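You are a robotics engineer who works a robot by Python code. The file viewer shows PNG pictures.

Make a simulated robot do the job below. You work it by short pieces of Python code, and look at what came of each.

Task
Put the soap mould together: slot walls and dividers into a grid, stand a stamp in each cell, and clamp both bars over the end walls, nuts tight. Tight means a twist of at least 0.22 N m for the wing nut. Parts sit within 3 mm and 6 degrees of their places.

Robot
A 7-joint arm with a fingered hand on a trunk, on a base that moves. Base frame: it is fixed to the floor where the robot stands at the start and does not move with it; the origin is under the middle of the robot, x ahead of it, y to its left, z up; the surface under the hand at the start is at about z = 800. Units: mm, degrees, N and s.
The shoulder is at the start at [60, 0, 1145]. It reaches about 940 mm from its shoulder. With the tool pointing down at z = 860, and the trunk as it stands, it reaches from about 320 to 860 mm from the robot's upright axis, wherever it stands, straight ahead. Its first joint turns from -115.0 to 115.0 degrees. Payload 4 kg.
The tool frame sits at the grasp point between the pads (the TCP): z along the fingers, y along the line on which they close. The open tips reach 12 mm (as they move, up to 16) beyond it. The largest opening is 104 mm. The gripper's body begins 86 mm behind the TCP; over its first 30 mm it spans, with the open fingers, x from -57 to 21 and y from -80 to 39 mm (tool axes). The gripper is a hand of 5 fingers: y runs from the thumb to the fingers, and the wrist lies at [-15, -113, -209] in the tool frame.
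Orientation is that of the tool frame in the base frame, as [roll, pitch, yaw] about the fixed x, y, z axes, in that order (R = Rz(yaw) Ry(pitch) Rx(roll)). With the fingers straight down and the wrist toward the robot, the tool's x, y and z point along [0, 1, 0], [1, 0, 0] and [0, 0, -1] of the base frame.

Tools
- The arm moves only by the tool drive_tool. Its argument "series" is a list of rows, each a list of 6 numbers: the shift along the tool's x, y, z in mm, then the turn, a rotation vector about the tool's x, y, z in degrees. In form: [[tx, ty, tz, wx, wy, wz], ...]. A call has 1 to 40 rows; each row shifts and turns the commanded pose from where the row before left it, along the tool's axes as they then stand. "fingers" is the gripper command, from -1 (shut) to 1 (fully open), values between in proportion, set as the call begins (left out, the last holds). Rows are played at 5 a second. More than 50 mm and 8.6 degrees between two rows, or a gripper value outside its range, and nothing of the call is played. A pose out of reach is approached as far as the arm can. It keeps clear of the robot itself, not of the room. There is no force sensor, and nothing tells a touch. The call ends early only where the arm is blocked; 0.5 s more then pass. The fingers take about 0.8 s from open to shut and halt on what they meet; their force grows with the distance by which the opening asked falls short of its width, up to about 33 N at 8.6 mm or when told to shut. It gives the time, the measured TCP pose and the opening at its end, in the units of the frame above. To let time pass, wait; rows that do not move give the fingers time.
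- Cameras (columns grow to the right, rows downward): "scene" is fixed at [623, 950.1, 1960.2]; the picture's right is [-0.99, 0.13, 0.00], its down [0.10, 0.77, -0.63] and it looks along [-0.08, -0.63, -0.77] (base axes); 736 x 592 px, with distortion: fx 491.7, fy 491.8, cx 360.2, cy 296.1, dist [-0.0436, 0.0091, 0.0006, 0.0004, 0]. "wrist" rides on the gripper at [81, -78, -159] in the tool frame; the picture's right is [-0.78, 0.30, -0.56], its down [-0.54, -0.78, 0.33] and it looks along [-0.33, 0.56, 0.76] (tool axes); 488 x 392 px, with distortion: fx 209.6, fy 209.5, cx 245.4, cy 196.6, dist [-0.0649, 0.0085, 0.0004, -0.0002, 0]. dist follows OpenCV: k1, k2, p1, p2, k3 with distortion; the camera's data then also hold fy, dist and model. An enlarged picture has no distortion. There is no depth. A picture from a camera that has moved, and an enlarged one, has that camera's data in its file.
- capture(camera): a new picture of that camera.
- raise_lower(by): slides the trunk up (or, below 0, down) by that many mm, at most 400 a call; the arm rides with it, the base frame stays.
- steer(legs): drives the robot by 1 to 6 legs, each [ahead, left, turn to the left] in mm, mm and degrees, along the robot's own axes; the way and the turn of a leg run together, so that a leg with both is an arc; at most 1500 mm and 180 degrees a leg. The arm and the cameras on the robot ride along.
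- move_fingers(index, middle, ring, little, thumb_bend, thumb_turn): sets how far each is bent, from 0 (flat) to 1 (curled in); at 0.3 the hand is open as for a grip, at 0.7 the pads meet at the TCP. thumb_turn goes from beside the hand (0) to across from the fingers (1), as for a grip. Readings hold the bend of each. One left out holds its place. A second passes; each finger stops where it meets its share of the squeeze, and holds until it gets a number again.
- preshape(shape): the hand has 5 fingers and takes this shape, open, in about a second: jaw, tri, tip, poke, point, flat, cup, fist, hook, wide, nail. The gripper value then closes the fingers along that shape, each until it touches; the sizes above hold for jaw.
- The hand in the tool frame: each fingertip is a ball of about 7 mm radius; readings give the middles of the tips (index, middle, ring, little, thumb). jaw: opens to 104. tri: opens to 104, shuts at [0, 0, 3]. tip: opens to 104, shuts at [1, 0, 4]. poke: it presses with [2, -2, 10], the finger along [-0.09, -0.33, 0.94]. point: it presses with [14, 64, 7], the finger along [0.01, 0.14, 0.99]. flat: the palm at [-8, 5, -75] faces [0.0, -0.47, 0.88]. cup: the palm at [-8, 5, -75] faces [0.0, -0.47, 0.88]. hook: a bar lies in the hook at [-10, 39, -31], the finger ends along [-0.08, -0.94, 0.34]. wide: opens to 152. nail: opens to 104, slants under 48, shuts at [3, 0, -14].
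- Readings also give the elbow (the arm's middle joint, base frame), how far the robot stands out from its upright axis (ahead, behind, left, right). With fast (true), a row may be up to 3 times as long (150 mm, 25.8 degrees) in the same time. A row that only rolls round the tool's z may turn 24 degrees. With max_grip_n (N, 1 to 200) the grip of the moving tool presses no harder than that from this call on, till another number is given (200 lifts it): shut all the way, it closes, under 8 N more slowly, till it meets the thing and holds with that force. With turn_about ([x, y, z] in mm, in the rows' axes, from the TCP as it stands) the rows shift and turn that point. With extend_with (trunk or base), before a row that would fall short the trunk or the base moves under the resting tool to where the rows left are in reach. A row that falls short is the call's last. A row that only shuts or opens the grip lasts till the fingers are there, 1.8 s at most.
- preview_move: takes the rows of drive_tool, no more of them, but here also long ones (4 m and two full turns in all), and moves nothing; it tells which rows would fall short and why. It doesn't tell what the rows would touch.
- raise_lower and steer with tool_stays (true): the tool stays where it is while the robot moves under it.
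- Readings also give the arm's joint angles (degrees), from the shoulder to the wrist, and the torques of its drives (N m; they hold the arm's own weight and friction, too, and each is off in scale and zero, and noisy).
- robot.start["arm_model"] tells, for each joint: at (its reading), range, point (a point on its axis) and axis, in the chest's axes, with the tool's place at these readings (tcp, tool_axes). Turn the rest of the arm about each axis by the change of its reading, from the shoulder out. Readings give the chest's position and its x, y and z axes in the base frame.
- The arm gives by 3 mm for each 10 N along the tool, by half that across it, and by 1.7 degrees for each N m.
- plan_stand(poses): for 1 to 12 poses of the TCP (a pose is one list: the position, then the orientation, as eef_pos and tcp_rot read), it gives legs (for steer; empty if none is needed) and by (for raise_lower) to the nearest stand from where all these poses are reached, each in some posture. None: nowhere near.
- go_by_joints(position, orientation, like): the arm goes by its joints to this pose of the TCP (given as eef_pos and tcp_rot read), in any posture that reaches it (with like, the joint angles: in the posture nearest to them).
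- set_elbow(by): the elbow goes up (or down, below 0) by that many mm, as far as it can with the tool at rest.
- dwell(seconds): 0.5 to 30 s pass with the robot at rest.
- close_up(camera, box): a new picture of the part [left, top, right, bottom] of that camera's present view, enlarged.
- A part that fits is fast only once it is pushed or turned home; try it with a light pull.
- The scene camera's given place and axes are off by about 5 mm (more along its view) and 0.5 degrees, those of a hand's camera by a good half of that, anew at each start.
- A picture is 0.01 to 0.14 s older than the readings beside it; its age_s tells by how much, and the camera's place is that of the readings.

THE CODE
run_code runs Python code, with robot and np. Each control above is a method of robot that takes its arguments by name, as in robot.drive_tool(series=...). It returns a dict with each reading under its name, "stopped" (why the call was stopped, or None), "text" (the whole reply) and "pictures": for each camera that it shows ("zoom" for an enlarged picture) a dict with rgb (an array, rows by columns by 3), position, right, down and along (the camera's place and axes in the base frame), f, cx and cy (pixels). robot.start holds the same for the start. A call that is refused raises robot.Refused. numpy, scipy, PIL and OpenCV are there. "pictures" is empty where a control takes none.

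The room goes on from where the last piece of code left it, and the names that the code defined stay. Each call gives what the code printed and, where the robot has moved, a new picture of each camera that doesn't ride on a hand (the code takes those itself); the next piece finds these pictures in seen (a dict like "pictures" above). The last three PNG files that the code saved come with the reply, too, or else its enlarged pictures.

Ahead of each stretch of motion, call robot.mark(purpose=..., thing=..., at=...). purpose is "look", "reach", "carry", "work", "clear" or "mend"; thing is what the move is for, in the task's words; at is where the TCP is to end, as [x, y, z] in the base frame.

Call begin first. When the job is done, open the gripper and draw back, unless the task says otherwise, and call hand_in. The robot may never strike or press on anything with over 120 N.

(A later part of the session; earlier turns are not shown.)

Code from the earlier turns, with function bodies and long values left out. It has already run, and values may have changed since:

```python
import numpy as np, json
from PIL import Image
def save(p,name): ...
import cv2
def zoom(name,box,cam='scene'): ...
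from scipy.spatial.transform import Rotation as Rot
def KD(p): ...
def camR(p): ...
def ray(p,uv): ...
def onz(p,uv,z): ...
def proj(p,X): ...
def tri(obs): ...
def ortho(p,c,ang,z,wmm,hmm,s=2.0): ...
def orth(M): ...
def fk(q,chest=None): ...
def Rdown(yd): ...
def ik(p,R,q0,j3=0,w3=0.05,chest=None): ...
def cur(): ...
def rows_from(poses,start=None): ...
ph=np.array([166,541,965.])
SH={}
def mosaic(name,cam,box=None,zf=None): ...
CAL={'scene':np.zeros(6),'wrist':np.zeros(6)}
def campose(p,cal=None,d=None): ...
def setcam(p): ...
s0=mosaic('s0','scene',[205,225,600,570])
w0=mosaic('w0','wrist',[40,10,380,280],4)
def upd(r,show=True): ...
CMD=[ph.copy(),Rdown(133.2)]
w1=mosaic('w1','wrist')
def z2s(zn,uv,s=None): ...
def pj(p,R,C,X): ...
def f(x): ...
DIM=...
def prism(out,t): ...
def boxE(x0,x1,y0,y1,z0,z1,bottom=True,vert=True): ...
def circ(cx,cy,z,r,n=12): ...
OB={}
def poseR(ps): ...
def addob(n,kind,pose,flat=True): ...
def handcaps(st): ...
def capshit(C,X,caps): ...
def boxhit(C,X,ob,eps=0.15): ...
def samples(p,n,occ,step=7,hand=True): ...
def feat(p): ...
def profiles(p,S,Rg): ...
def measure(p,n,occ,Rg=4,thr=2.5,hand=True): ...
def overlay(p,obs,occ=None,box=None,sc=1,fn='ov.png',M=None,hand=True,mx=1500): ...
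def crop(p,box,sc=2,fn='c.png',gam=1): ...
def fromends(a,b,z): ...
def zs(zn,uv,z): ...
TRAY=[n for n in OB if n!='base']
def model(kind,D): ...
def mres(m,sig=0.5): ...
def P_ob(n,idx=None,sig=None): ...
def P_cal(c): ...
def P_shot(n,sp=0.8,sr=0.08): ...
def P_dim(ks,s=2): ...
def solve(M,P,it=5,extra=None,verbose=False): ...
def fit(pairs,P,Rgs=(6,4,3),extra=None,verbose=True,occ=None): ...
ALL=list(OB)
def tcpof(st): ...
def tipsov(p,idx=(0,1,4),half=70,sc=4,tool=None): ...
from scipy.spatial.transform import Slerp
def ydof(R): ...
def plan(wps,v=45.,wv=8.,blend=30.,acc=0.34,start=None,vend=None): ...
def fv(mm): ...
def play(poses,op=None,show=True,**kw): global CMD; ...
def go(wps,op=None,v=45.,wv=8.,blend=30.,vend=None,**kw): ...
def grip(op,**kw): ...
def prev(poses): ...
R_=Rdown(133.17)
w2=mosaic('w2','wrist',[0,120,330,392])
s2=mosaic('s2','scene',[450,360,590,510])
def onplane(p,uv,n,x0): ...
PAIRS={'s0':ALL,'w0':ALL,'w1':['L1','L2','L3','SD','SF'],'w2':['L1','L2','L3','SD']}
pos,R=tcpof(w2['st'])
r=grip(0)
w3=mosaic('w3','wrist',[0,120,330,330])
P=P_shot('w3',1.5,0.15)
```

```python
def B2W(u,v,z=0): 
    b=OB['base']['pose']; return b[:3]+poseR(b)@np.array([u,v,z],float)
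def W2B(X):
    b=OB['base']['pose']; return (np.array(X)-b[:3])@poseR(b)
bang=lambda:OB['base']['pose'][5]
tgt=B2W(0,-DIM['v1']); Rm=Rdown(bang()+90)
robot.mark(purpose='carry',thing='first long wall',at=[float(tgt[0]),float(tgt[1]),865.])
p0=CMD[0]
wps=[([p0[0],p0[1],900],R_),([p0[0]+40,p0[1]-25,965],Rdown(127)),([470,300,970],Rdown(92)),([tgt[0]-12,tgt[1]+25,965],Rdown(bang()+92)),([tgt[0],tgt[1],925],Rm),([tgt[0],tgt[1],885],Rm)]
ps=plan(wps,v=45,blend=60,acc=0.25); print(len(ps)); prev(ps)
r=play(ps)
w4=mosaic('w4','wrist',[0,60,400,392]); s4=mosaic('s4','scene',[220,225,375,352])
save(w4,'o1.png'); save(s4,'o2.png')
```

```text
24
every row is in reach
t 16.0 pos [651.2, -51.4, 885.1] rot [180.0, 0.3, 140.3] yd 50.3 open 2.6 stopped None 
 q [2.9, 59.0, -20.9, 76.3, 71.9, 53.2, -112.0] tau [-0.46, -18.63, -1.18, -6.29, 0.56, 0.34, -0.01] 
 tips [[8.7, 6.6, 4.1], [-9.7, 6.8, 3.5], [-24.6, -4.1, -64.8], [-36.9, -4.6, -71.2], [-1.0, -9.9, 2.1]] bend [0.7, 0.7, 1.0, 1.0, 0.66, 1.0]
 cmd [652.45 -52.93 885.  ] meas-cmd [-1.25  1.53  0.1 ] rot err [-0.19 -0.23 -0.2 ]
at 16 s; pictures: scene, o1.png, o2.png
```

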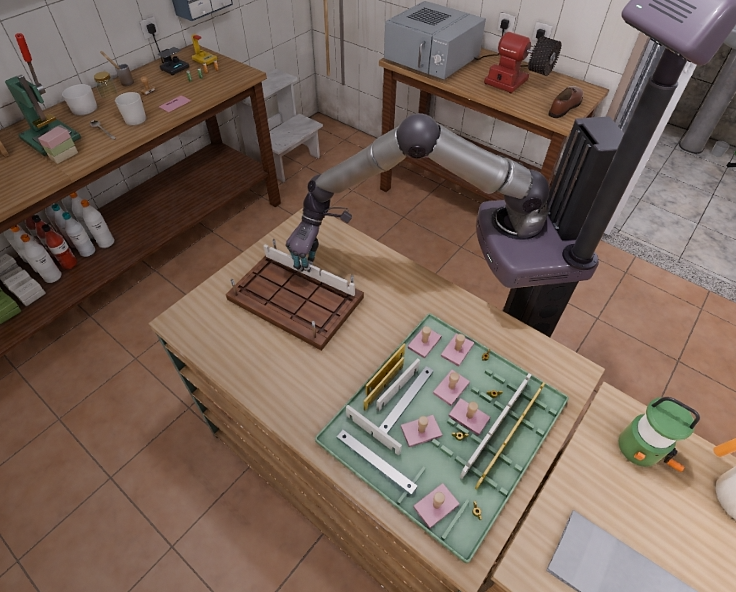

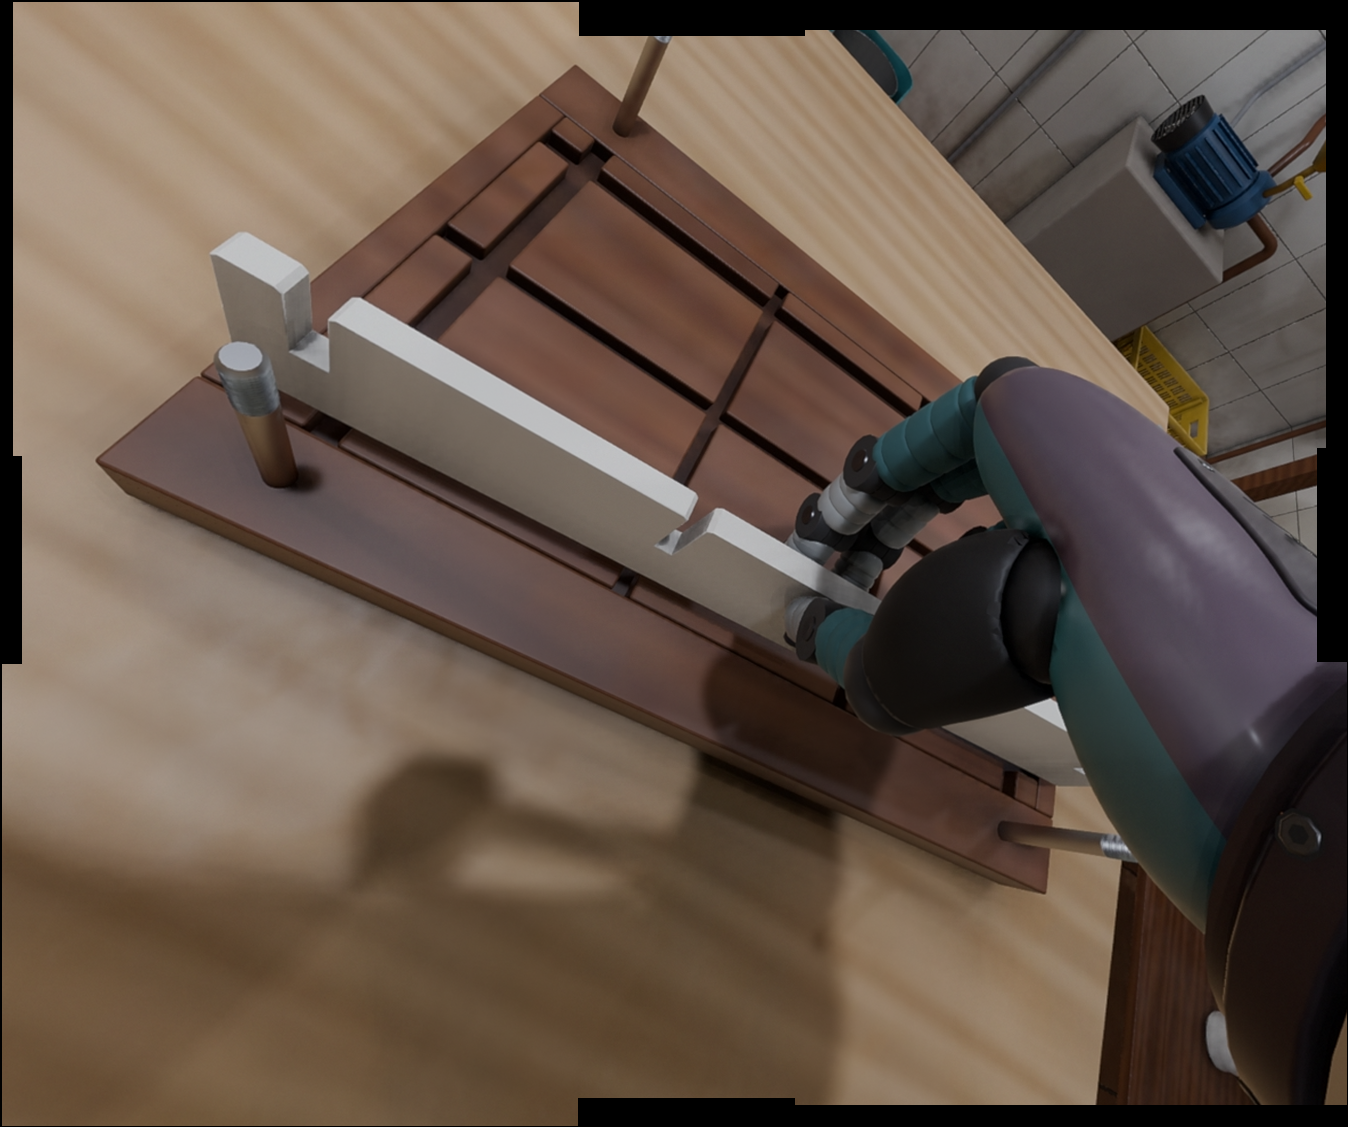

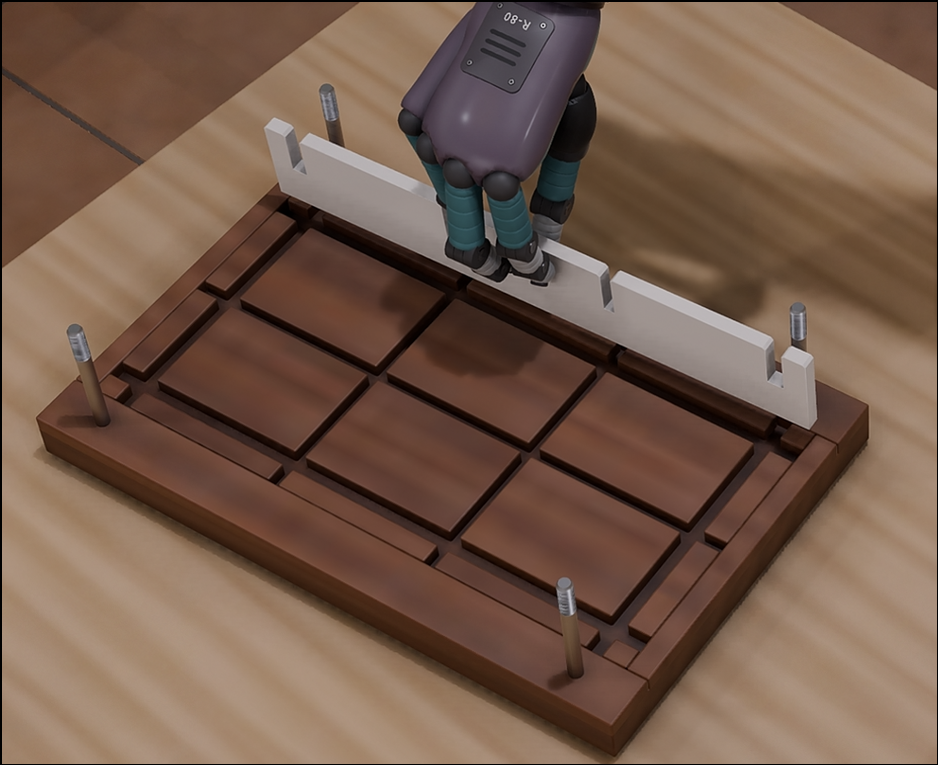

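```python
MOUNT=np.array([81.,-78,-159])
def reprior(p,cmd):
    if 'posraw' not in p: p['posraw']=p['pos0'].copy()
    pos,R=tcpof(p['st']); p['cmd']=[np.array(cmd[0],float).copy(),cmd[1].copy()]
    p['pos0']=0.5*(p['cmd'][0]+R@MOUNT)+0.25*(pos+R@MOUNT)+0.25*p['posraw']; p['d']=np.zeros(6); setcam(p)
for p,c in [(w0,[np.array([70.6,325.5,1064]),Rdown(0)]),(w1,[ph,Rdown(133.2)]),(w2,[[168.7,540.9,875],R_]),(w3,[[168.5,541.0,848.5],R_]),(w4,CMD)]: reprior(p,c)
def coarse(ps,n,occ,sig,iters=4,N=300,cam=False,seed=0):
    """random search on object pose (or on the shot's pose) for the best edge response"""
    rng=np.random.default_rng(seed); sig=np.array(sig,float); ob=OB[n]
    vec=ps[0]['d'] if cam else ob['pose']
    for k in range(iters):
        bl=[3,2,1.5,1,1,1][k]; data=[]
        for p in ps:
            S=samples(p,n,occ,step=9)
            if S is None or len(S['ids'])<5: continue
            key='G%g'%bl
            if key not in p:
                F=feat(p); gx=cv2.Sobel(F,cv2.CV_32F,1,0)/8; gy=cv2.Sobel(F,cv2.CV_32F,0,1)/8
                a,b,c=(gx*gx).sum(2),(gx*gy).sum(2),(gy*gy).sum(2); m=np.sqrt(a+c); s=np.minimum(m,8)/(m*m+1e-6)
                p[key]=cv2.GaussianBlur(np.dstack([a*s,b*s,c*s]),(0,0),bl)
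            data.append((p,(S['X']-ob['pose'][:3])@poseR(ob['pose']),S['nm'],p[key]))
        def score(v):
            tot=0
            for p,L,nm,G in data:
                pose=ob['pose'] if cam else v; R,C=campose(p,d=v if cam else None)
                uv=pj(p,R,C,L@poseR(pose).T+pose[:3]).astype(np.float32)
                g=cv2.remap(G,uv[None,:,0],uv[None,:,1],cv2.INTER_LINEAR)[0]
                tot+=(g[:,0]*nm[:,0]**2+2*g[:,1]*nm[:,0]*nm[:,1]+g[:,2]*nm[:,1]**2).mean()
            return tot
        best=vec.copy(); bs=score(best); mu=best.copy(); C_=np.diag((sig/1.8**k)**2+1e-12)
        for g_ in range(5):
            V=rng.multivariate_normal(mu,C_,N); sc=np.array([score(v) for v in V]); o=np.argsort(-sc)[:N//10]
            if sc[o[0]]>bs: bs=sc[o[0]];best=V[o[0]].copy()
            mu=V[o].mean(0); C_=np.cov(V[o].T)*1.2+np.diag((sig*0.02)**2+1e-12)
        vec[:]=best
    for p in ps: setcam(p)
    return bs
addob('L3m','LW',[tgt[0],tgt[1],893.4,0,0,bang()],flat=False)
print(coarse([w4],'base',['L3m'],[2,2,2,.1,.1,.1],cam=True),w4['d'])
DK=[k for k in DIM if k not in('su','sr','sh','kh','kr')]
PAIRS.update({'w3':['L1','L2'],'w4':['base']})
P=sum([P_ob(n) for n in ALL],[])+P_cal('scene')+P_cal('wrist')+P_shot('w0',.8)+sum([P_shot(s,.5) for s in('w1','w2','w3','w4')],[])+P_dim(DK)
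M,sd=fit(PAIRS,P,Rgs=(6,4),verbose=False,occ={'w4':['L3m'],'w3':['L1','L2','L3']})
print(coarse([w4,s4],'L3m',['base'],[2,2,2,2,1,1]),OB['L3m']['pose'])
PAIRS.update({'w4':['base','L3m'],'s4':['base','L3m']})
P+=P_ob('L3m')
M,sd=fit(PAIRS,P,Rgs=(5,4,3),verbose=False,occ={'w3':['L1','L2','L3']})
print({k:round(float(v),2) for k,v in DIM.items()}); print(CAL,[SH[s]['d'] for s in('w0','w1','w2','w3','w4')])
for n in ['base','L2','L1','L3m']: print(n,OB[n]['pose'],[round(sd.get((('ob',n),i),0),2) for i in range(6)])
def rel(n,pts=None):
    ob=OB[n]; L=DIM['Ll' if ob['kind'][0]=='L' else 'Ls']/2
    pts=np.array([[-L,0,-DIM['H']],[0,0,-DIM['H']],[L,0,-DIM['H']],[0,0,0]]) if pts is None else np.array(pts,float)
    return W2B(pts@poseR(ob['pose']).T+ob['pose'][:3])
print(rel('L3m'))
overlay(w4,['base','L3m'],sc=1.4,fn='o1.png'); overlay(s4,['base','L3m'],sc=1.7,fn='o2.png');
```

```text
6.793577246741168 [-3.66  1.74 -4.58 -0.11 -0.14 -0.12]
13.981875265388489 [652.68 -53.09 893.68  -2.55   0.1  -37.74]
{'H': 49.36, 'tw': 8.08, 'td': 4.99, 'Ll': 323.3, 'Ls': 164.62, 'sw': 9.03, 'sd': 5.72, 'sl': 25.0, 'u1': 47.43, 'u2': 143.83, 'v1': 66.47, 'gw': 9.27, 'gd': 6.37, 'gz': 7.78, 'pl': 325.33, 'ps': 166.75, 'BL': 348.98, 'BW': 225.25, 'BH': 26.38, 'su': 144.0, 'sv': 96.96, 'sr': 4.0, 'sh': 69.0, 'bl': 223.4, 'bw': 23.38, 'bt': 12.06, 'bh': 5.02, 'ml': 87.73, 'mw': 57.58, 'mt': 10.05, 'kh': 62.0, 'kr': 11.5}
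{'scene': array([ 4.79,  6.47, -6.31, -0.08,  0.42,  0.21]), 'wrist': array([ 0.72, -2.36,  0.14, -0.09, -0.01,  0.07])} [array([ 1.05, -0.72,  0.1 ,  0.09,  0.  ,  0.03]), array([-0.12,  0.47,  0.44, -0.01,  0.01,  0.  ]), array([ 0.05, -0.01,  0.03, -0.01,  0.02,  0.06]), array([-0.21, -0.18,  0.03, -0.01, -0.01, -0.01]), array([-0.1 , -0.09, -0.54, -0.08, -0.03, -0.08])]
base [699.72   0.84 830.17   0.     0.   -39.12] [np.float64(0.76), np.float64(0.79), np.float64(2.29), 0, 0, np.float64(0.07)]
L2 [195.47 513.43 855.62   0.     0.    43.54] [np.float64(0.51), np.float64(0.49), np.float64(2.28), 0, 0, np.float64(0.07)]
L1 [223.09 484.38 855.44   0.     0.    43.54] [np.float64(0.49), np.float64(0.48), np.float64(2.28), 0, 0, np.float64(0.07)]
L3m [652.98 -53.02 893.47  -2.55   0.13 -37.7 ] [np.float64(0.73), np.float64(0.76), np.float64(2.28), np.float64(0.11), np.float64(0.04), np.float64(0.07)]
[[-163.93  -77.5    14.35]
 [  -2.33  -73.48   13.98]
 [ 159.27  -69.46   13.62]
 [  -2.27  -71.28   63.3 ]]
at 16 s; pictures: o1.png, o2.png
```

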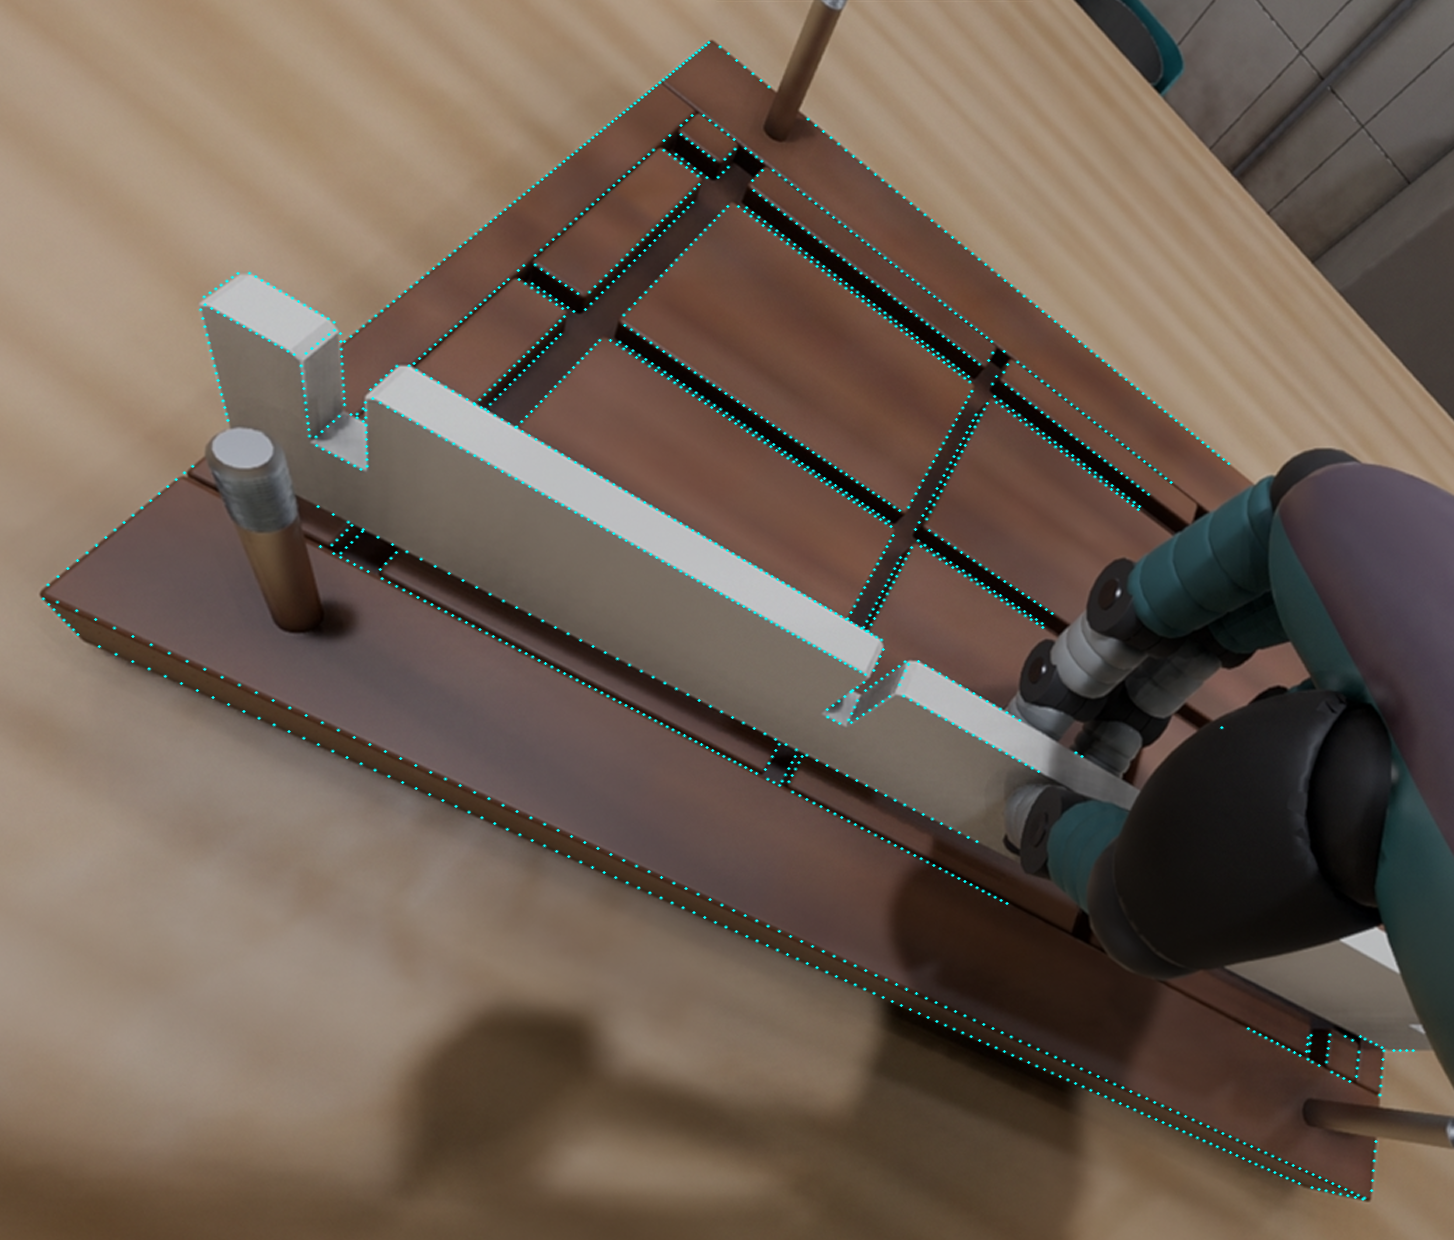

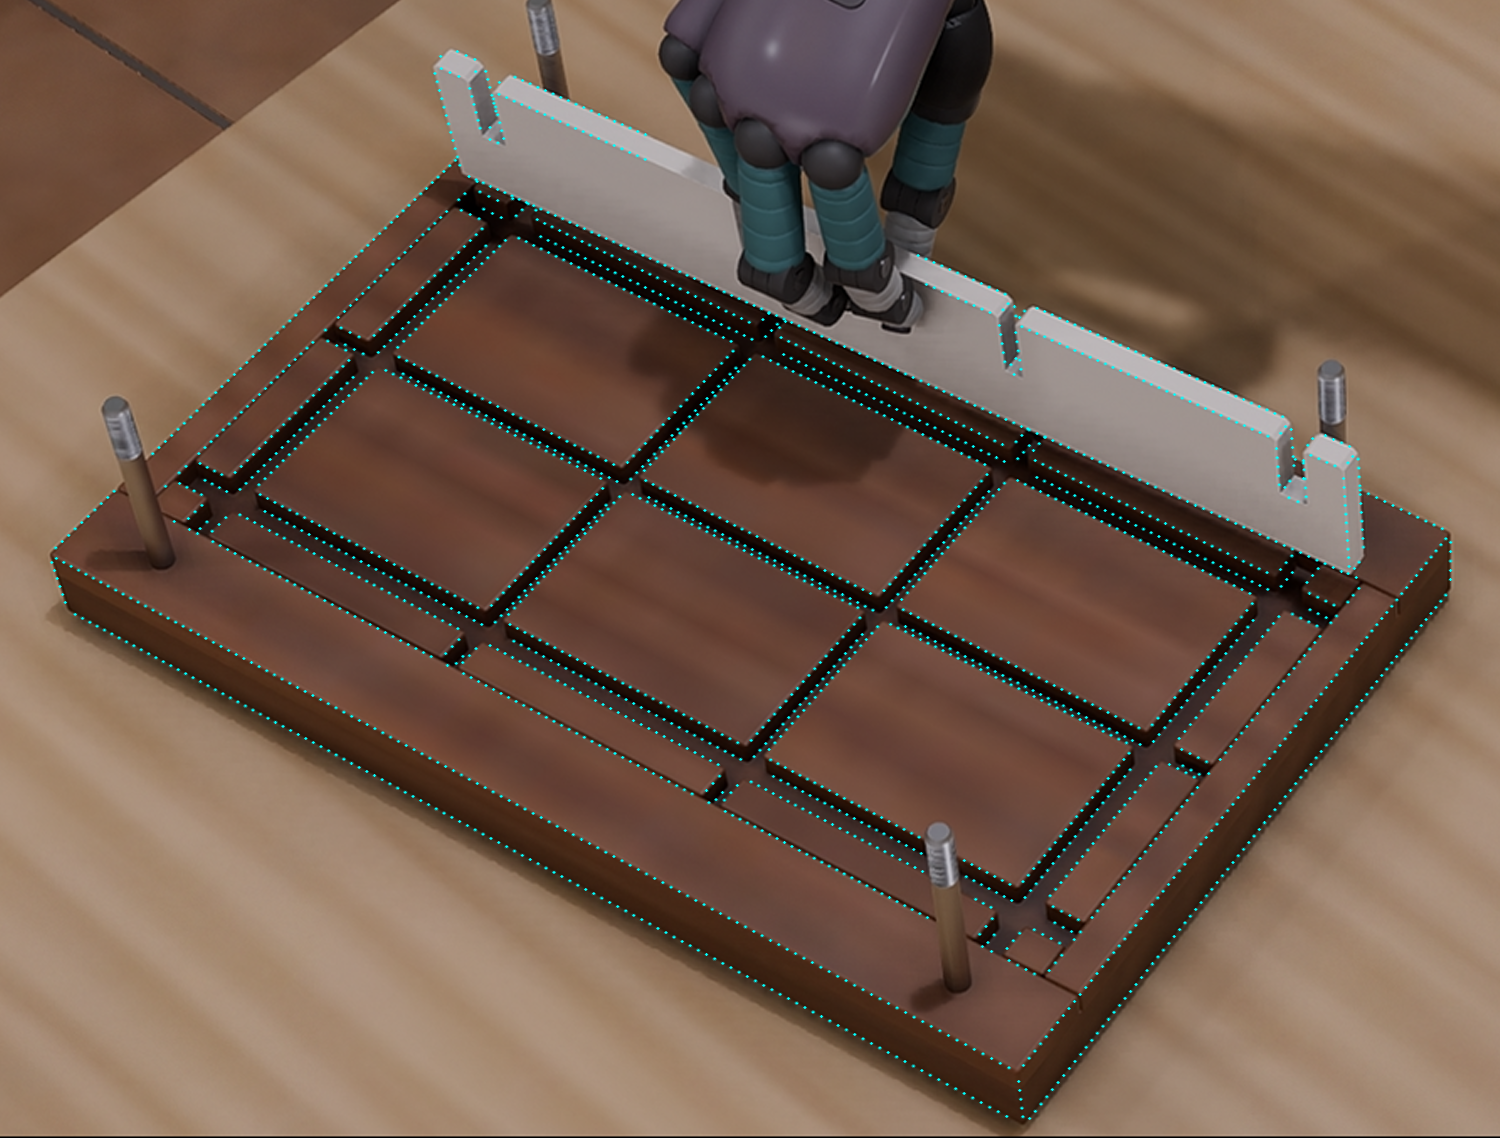

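```python
def tpose(u,v,z,yaw=0.):
    return np.r_[B2W(u,v,z),0,0,bang()+yaw]
def correct(n,tp,cmd=None):
    cmd=CMD if cmd is None else cmd; o=OB[n]['pose']; D=poseR(tp)@poseR(o).T
    return tp[:3]+D@(cmd[0]-o[:3]),D@cmd[1]
def ride(n,c0,c1):
    o=OB[n]['pose']; D=c1[1]@c0[1].T; o[:3]=c1[0]+D@(o[:3]-c0[0]); y=o[5]; o[3:]=Rot.from_matrix(D@poseR(o)).as_euler('xyz',degrees=True); o[5]=y+(o[5]-y+180)%360-180
def clone(n,m,flat=False): addob(m,OB[n]['kind'],OB[n]['pose'].copy(),flat)
cnt=[10]
def bbox(cam,X,mar):
    if cam=='scene': p=dict(robot.start['pictures']['scene']); R,C=campose(s0)
    else:
        p=dict(robot.start['pictures']['wrist']); pos,Rt=cur(); R=w0['R0']@tcpof(w0['st'])[1]@Rt.T; C=pos+Rt@MOUNT
    p['position']=C;p['right'],p['down'],p['along']=R
    c=(X-C)@R.T; m=(c[:,2]>20)&(np.abs(c[:,0]/c[:,2])<1.4)&(np.abs(c[:,1]/c[:,2])<1.15); uv=proj(p,X[m])
    return [uv[:,0].min()-mar,uv[:,1].min()-mar,uv[:,0].max()+mar,uv[:,1].max()+mar]
def obpts(ns):
    out=[]
    for n in ns:
        E=model(OB[n]['kind'],DIM)[0]; out.append(np.vstack([E[:,0]+(E[:,1]-E[:,0])*s for s in(0,.25,.5,.75)])@poseR(OB[n]['pose']).T+OB[n]['pose'][:3])
    return np.vstack(out)
def shots(ns,scene=True,wbox=None):
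    cnt[0]+=1; X=obpts(ns)
    w=mosaic('w%d'%cnt[0],'wrist',wbox or bbox('wrist',X,8)); reprior(w,CMD)
    if not scene: return w,None
    return w,mosaic('s%d'%cnt[0],'scene',bbox('scene',np.vstack([X,X+[0,0,30]]),5))
def purge(keep=6):
    names=[n for n in SH if n not in('s0','w0','w1','w2','w3','w4','s4')]
    for n in names[:-keep]:
        for k in [k for k in SH[n] if k=='F' or k.startswith('G')]: del SH[n][k]
PLACED=[]
def look(n,sig=(1,1,1,1,.5,.5),static=None,show=True,movebase=True,idx=None):
    st=['base']+PLACED if static is None else static
    w,s=shots(st+[n]); purge()
    coarse([w],'base',st+[n],[1,1,1,.05,.05,.05],iters=3,cam=True,N=150)
    P=P_shot(w['name'],0.7,0.1)
    if movebase: P+=P_ob('base',[0,1,5],[3,3,3,1,1,1])
    b0=OB['base']['pose'].copy()
    fit({w['name']:['base'],s['name']:['base']},P,Rgs=(4,),verbose=False,occ={w['name']:st+[n],s['name']:st+[n]})
    coarse([w,s],n,st,sig,iters=3,N=200)
    M,sd=fit({w['name']:['base',n],s['name']:['base',n]},P+P_ob(n,idx),Rgs=(4,3,3),verbose=False,occ={w['name']:st+[n],s['name']:st+[n]})
    print('shot',w['name'],'d',w['d'],'base moved',(OB['base']['pose']-b0)[[0,1,5]],[(m['shot'],m['ob'],len(m['ids']),round(float(np.median(np.abs(mres(m)))),2)) for m in M])
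    o=OB[n]['pose']; print(n,'in base frame',W2B(o[:3]),'angles',o[3:]-[0,0,bang()],'sd',np.array([sd.get((('ob',n),i),0) for i in range(6)]))
    if OB[n]['kind'] in('LW','LD','SW','SD'): print(' bottom ends/mid',rel(n)[:3].round(2).tolist())
    if show: overlay(w,[n],st,sc=1.3,fn='o1.png',mx=1100); overlay(s,[n],st,sc=1.6,fn='o2.png',mx=1100)
    return w,s
def move_held(n,tp,via=None,v=8,**kw):
    c0=[CMD[0].copy(),CMD[1].copy()]; c1=correct(n,tp)
    wps=[correct(n,t) for t in (via or [])]+[c1]
    r=go(wps,v=v,blend=8,**kw); ride(n,c0,c1); return r
H=DIM['H']
clone('L3m','h')
move_held('h',tpose(0,-66.5,H+2),v=7)
w,s=look('h')
```

```text
t 17.5 pos [657.1, -49.4, 872.4] rot [177.4, 0.0, 138.9] yd 48.9 open 2.6 stopped None 
 q [4.7, 60.5, -18.7, 76.1, 75.1, 51.9, -114.6] tau [-0.69, -18.11, -1.39, -6.84, 0.47, 0.6, 0.05] 
 tips [[8.7, 6.6, 4.1], [-9.7, 6.8, 3.5], [-24.6, -4.1, -64.8], [-36.9, -4.6, -71.2], [-1.0, -9.9, 2.1]] bend [0.7, 0.7, 1.0, 1.0, 0.66, 1.0]
 cmd [657.48 -50.36 873.06] meas-cmd [-0.38  0.96 -0.66] rot err [ 0.07  0.01 -0.17]
shot w11 d [ 0.12 -0.21 -0.28 -0.05  0.03 -0.04] base moved [-0.06  0.03 -0.03] [('w11', 'base', 978, 0.61), ('w11', 'h', 317, 0.26), ('s11', 'base', 1197, 0.23), ('s11', 'h', 249, 0.33)]
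h in base frame [  1.3  -66.58  51.91] angles [0.04 0.17 0.  ] sd [0.05 0.06 0.09 0.1  0.04 0.02]
 bottom ends/mid [[-160.49, -66.55, 3.02], [1.15, -66.54, 2.55], [162.8, -66.54, 2.07]]
at 17 s; pictures: scene, o1.png, o2.png
```

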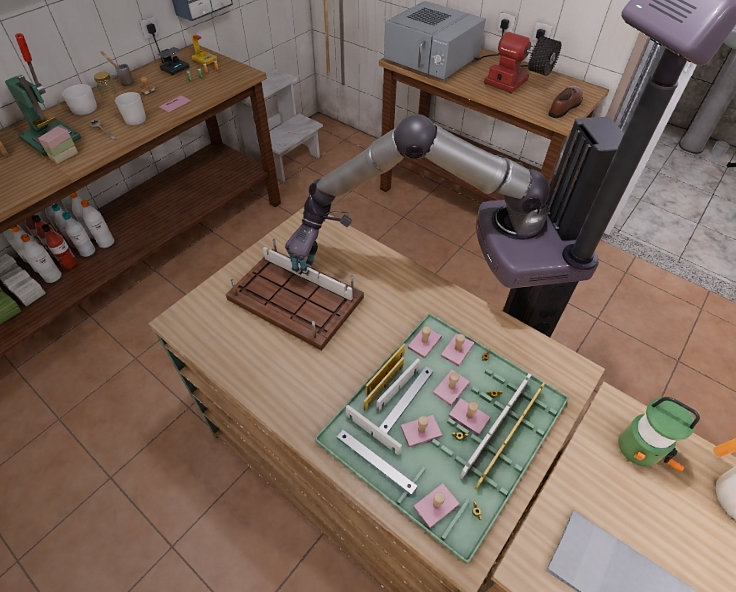

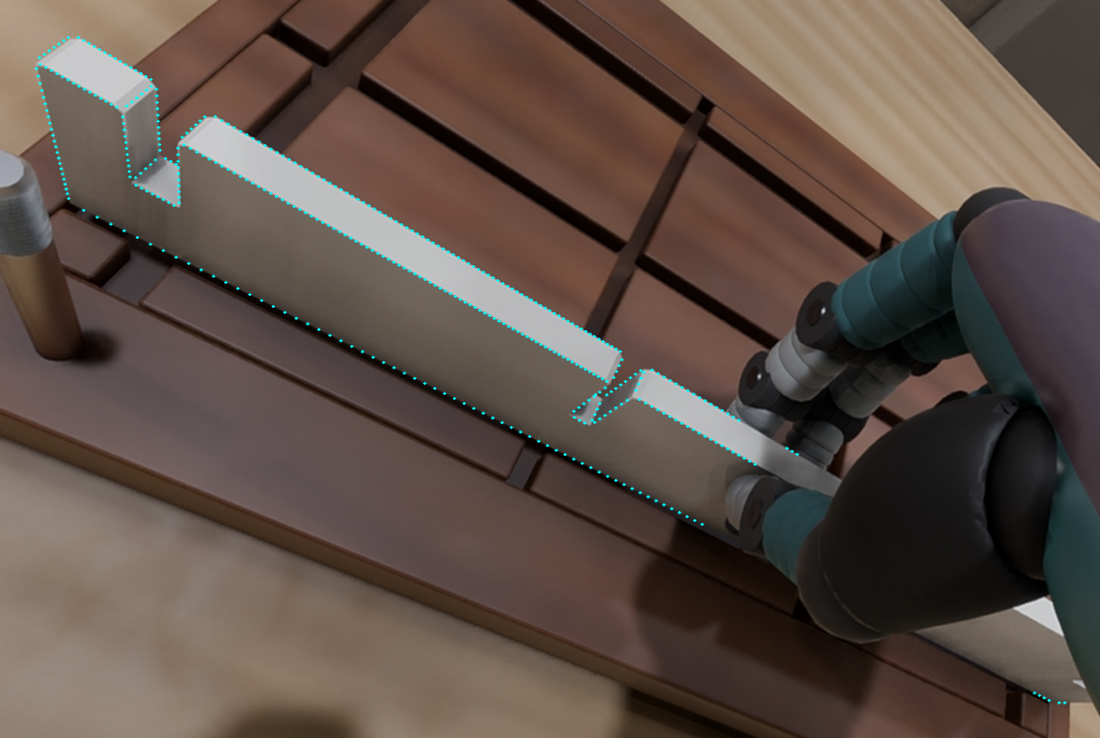

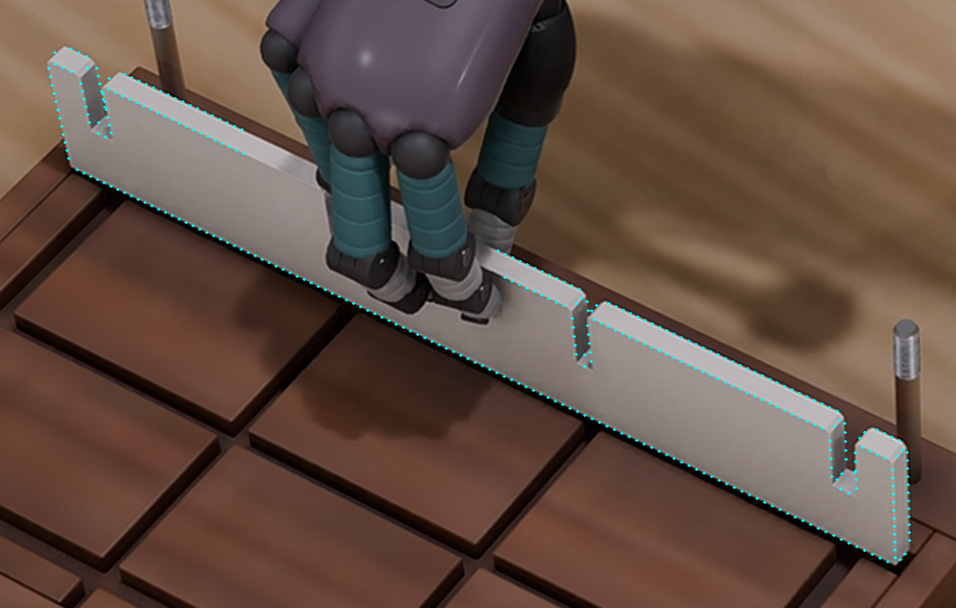

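```python
move_held('h',tpose(0,-66.5,H-8.3),via=[tpose(0,-66.5,H+1)],v=3)
w,s=look('h',sig=(1,1,2,1,.5,.3))
```

```text
t 19.0 pos [656.7, -48.5, 863.8] rot [177.4, 0.0, 138.9] yd 48.9 open 2.7 stopped None 
 q [5.0, 61.5, -18.0, 75.9, 75.6, 51.2, -115.6] tau [-0.54, -17.21, -0.92, -6.06, 0.46, 0.38, 0.03] 
 tips [[9.2, 6.6, 2.6], [-9.4, 7.0, 2.7], [-24.6, -4.1, -64.8], [-36.9, -4.6, -71.2], [-1.0, -9.9, 2.1]] bend [0.7, 0.7, 1.0, 1.0, 0.66, 1.0]
 cmd [656.54 -49.5  862.21] meas-cmd [0.16 1.   1.59] rot err [ 0.2   0.12 -0.17]
shot w12 d [ 0.21 -0.65 -0.43 -0.04  0.09 -0.  ] base moved [-0.01  0.    0.01] [('w12', 'base', 1011, 0.68), ('w12', 'h', 254, 0.33), ('s12', 'base', 1199, 0.25), ('s12', 'h', 166, 0.36)]
h in base frame [  0.12 -66.3   42.22] angles [-0.12  0.02  0.09] sd [0.05 0.06 0.09 0.12 0.04 0.02]
 bottom ends/mid [[-161.55, -66.66, -7.08], [0.1, -66.4, -7.15], [161.75, -66.14, -7.21]]
at 19 s; pictures: scene, o1.png, o2.png
```

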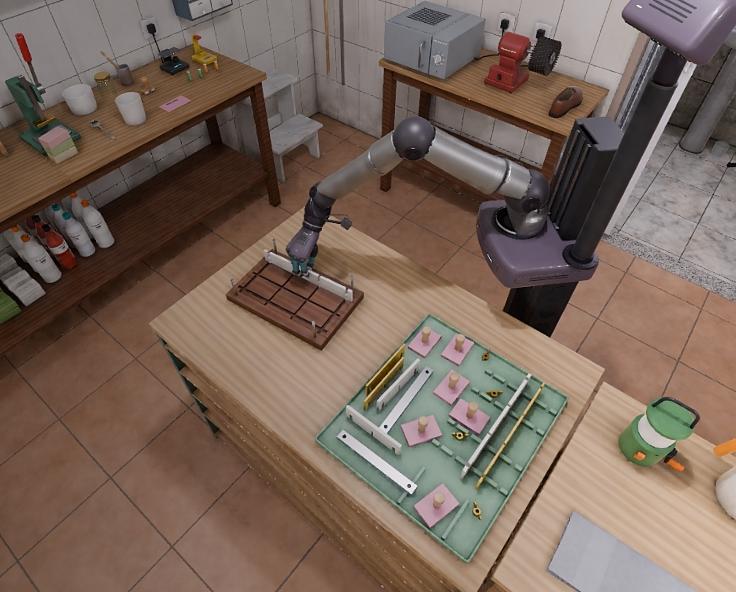

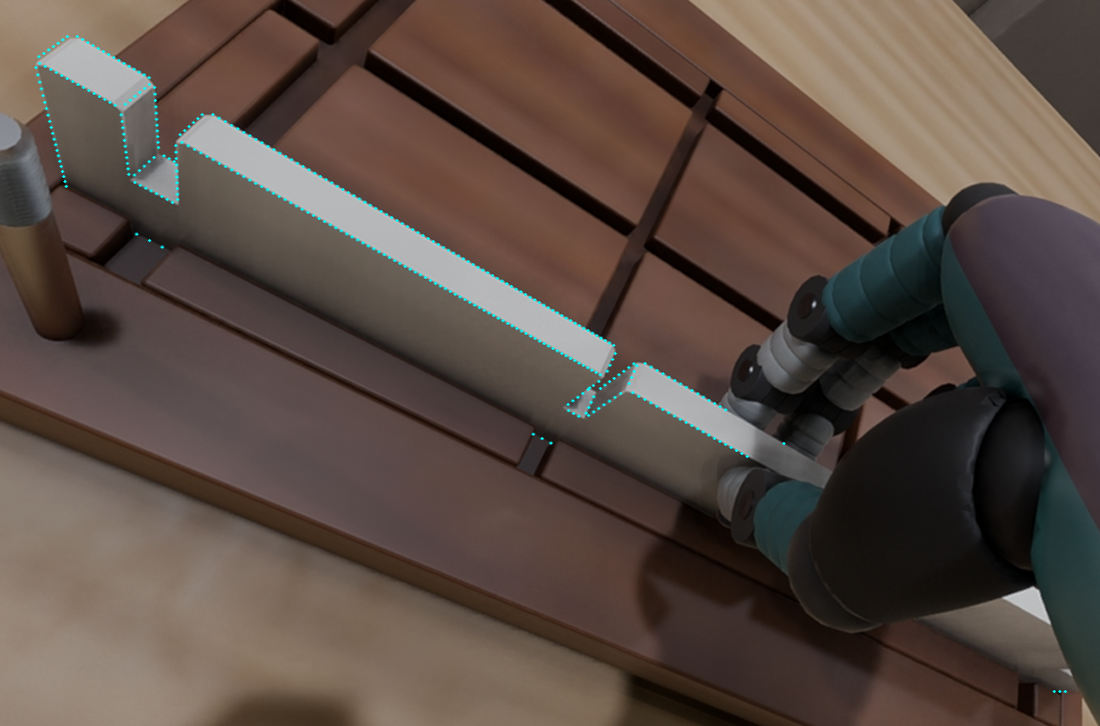

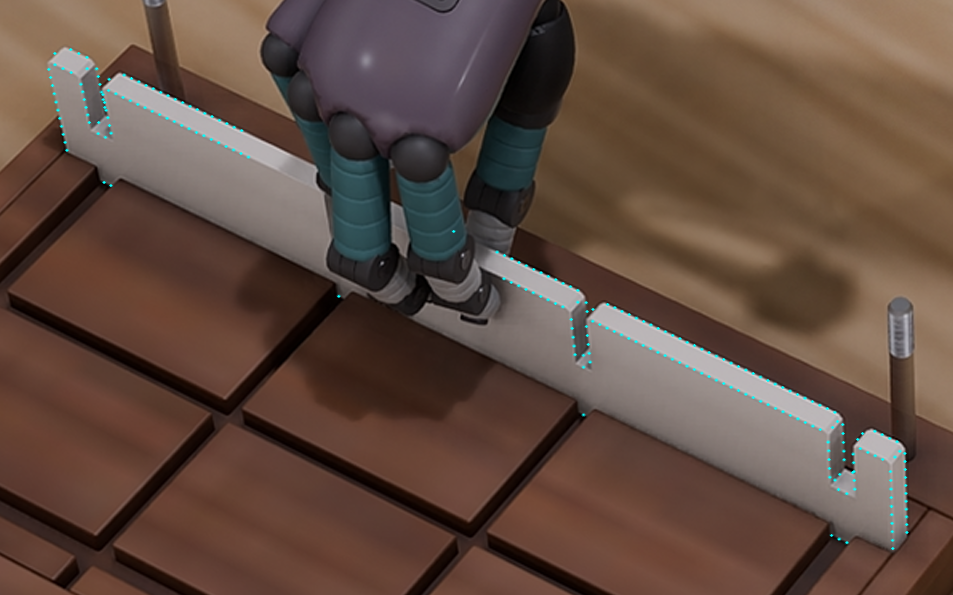

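```python
def inhand(n,cmd=None):
    cmd=CMD if cmd is None else cmd; o=OB[n]['pose']; return cmd[1].T@(o[:3]-cmd[0]),cmd[1].T@poseR(o)
def toolfor(ih,tp):
    R=poseR(tp)@ih[1].T; return tp[:3]-R@ih[0],R
IH_L=inhand('L3m',w4['cmd']); print(IH_L[0],Rot.from_matrix(IH_L[1]).as_euler('xyz',degrees=True))
clone('h','mL3'); OB['mL3']['pose'][:]=tpose(0.1,-66.4,42.2); PLACED.append('mL3')
def trayshot(ns,mar=6):
    cnt[0]+=1; return mosaic('s%d'%cnt[0],'scene',bbox('scene',obpts(ns),mar))
TRAY.remove('L3')
def checktray(ns,show=False):
    s=trayshot(ns); old={n:OB[n]['pose'].copy() for n in ns}
    M,sd=fit({s['name']:ns},sum([P_ob(n,[0,1,5]) for n in ns],[]),Rgs=(5,4,3),verbose=False,occ={s['name']:TRAY})
    for m in M: print(m['ob'],len(m['ids']),'/',m['N'],'res %.2f'%np.median(np.abs(mres(m))),OB[m['ob']]['pose'],'moved',(OB[m['ob']]['pose']-old[m['ob']])[[0,1,5]])
    if show: overlay(s,ns,TRAY,sc=1.5,fn='o3.png',mx=1200)
    return s
checktray(['L2','L1'])
def up(p,z): return np.array([p[0],p[1],z],float)
def mark(purpose,thing,at): robot.mark(purpose=purpose,thing=thing,at=[float(round(a,1)) for a in at])
mark('clear','first long wall',up(CMD[0],930))
grip(20,show=False)
o=OB['L2']['pose']; R_=Rdown(o[5]+90); g=up(o,o[2]-8)
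p0,R0=CMD[0].copy(),CMD[1].copy()
wps=[(up(p0,900),R0),(up(p0+[-15,30,0],945),Rdown(54)),([470,290,950],Rdown(92)),(up(g+[22,-15,0],930),Rdown(130)),(up(g,885),R_),(g,R_)]
ps=plan(wps,v=45,blend=50,acc=0.25,vend=0.14); print(len(ps)); prev(ps)
mark('reach','long divider',g)
r=play(ps)
w,_=shots(['L2'],scene=False); overlay(w,['L2','L1'],sc=1,fn='o1.png');
```

```text
[-0.47  0.27 -8.47] [177.45  -0.13 178.2 ]
L2 260 / 345 res 0.20 [195.49 513.46 855.62   0.     0.    43.52] moved [ 0.02  0.03 -0.02]
L1 302 / 354 res 0.23 [222.99 484.35 855.44   0.     0.    43.53] moved [-0.1  -0.03 -0.01]
24
every row is in reach
t 26.5 pos [194.8, 513.9, 847.8] rot [-179.9, 0.0, -136.6] yd 133.4 open 20.1 stopped None 
 q [-58.7, 55.7, 6.2, 88.8, 56.0, 36.7, -118.3] tau [0.1, -16.76, 0.96, -4.86, 0.38, 0.38, -0.02] 
 tips [[9.0, 16.9, 3.9], [-9.3, 17.4, 3.8], [-24.5, -6.3, -55.4], [-36.7, -8.6, -61.9], [0.1, -18.0, 3.2]] bend [0.62, 0.62, 0.95, 0.96, 0.62, 1.0]
 cmd [195.49 513.46 847.62] meas-cmd [-0.69  0.44  0.18] rot err [-0.07 -0.07 -0.12]
at 26 s; pictures: scene, o1.png
```

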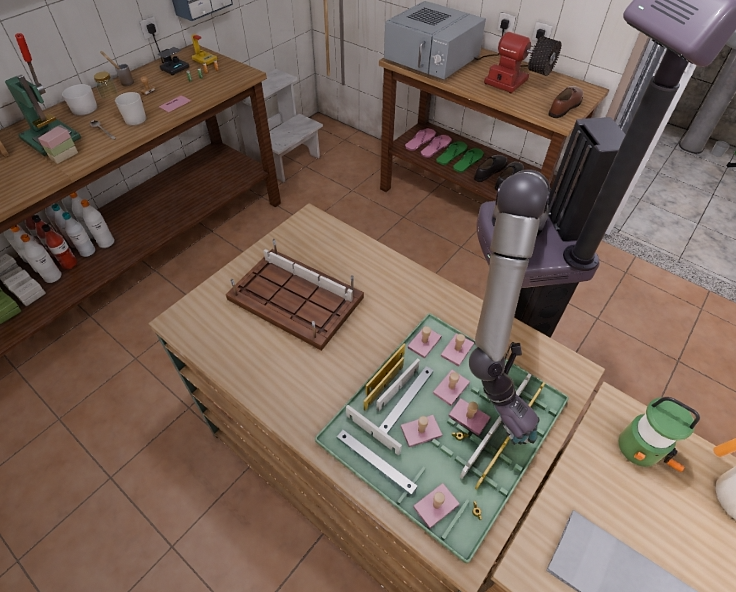

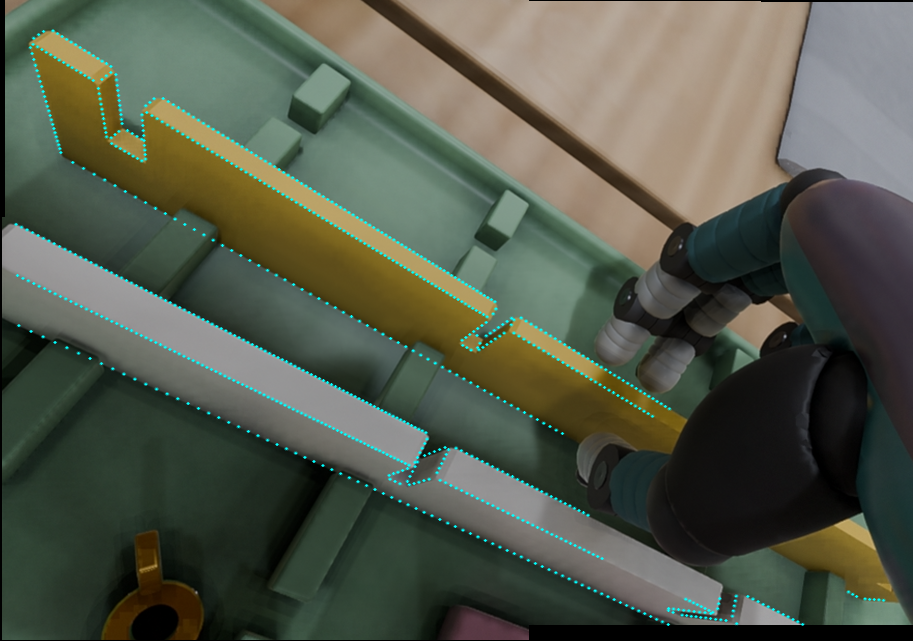

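```python
def carry_long(name,thing,v,ih,hov=4):
    tp=tpose(0,v,H+hov); t,Rt=toolfor(ih,tp); p0,R0=CMD[0].copy(),CMD[1].copy()
    mark('carry',thing,up(t,t[2]-hov-8))
    wps=[(up(p0,900),R0),(up(p0+[40,-25,0],965),Rdown(127)),([480,310,970],Rdown(92)),(up(t+[-12,25,0],968),Rdown(bang()+92)),(up(t,930),Rt),(t,Rt)]
    ps=plan(wps,v=45,blend=60,acc=0.25,vend=0.14); r=play(ps)
    addob('h',OB[name]['kind'],tp,flat=False); TRAY.remove(name)
    return look('h',sig=(2,2,2,2,1,1))
grip(0)
w,s=carry_long('L2','long divider',0,IH_L)
IH=inhand('h'); print(IH[0],Rot.from_matrix(IH[1]).as_euler('xyz',degrees=True))
```

```text
t 28.2 pos [194.6, 514.2, 847.8] rot [180.0, 0.0, -136.5] yd 133.5 open 0.2 stopped None 
 q [-58.6, 55.7, 6.3, 88.8, 56.1, 36.7, -118.4] tau [0.78, -16.24, 0.12, -5.58, 0.18, 0.31, 0.02] 
 tips [[7.8, 5.4, 3.8], [-8.2, 5.4, 3.1], [-25.3, -7.0, -62.0], [-35.7, -7.0, -67.5], [-0.3, -8.0, 2.0]] bend [0.7, 0.71, 1.0, 1.0, 0.68, 1.0]
 cmd [195.49 513.46 847.62] meas-cmd [-0.89  0.74  0.18] rot err [ 0.    0.   -0.02]
t 33.9 pos [699.9, 2.1, 876.1] rot [177.7, 0.2, 138.9] yd 48.9 open 0.2 stopped None 
 q [-0.4, 63.7, -18.8, 68.1, 73.4, 49.9, -105.2] tau [-0.36, -18.8, -1.1, -6.77, 0.51, 0.28, 0.01] 
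 tips [[7.8, 5.4, 3.8], [-8.6, 5.1, 2.8], [-25.2, -4.2, -65.4], [-37.2, -5.4, -70.0], [-0.3, -8.0, 2.0]] bend [0.7, 0.71, 1.0, 1.0, 0.68, 1.0]
 cmd [699.37   1.27 875.06] meas-cmd [0.53 0.83 1.04] rot err [-0.29  0.05 -0.16]
shot w15 d [-0.44  0.56 -0.43  0.   -0.03 -0.03] base moved [0.02 0.01 0.01] [('w15', 'base', 1187, 0.58), ('w15', 'h', 327, 0.36), ('s15', 'base', 1057, 0.3), ('s15', 'h', 231, 0.29)]
h in base frame [-0.12 -0.59 54.12] angles [-2.55 -1.46 -2.5 ] sd [0.05 0.06 0.08 0.1  0.04 0.02]
 bottom ends/mid [[-160.41, 4.21, 0.7], [1.04, -2.84, 4.82], [162.48, -9.89, 8.94]]
[-0.37 -0.27 -9.25] [ 174.89    1.44 -179.37]
at 34 s; pictures: scene, o1.png, o2.png
```

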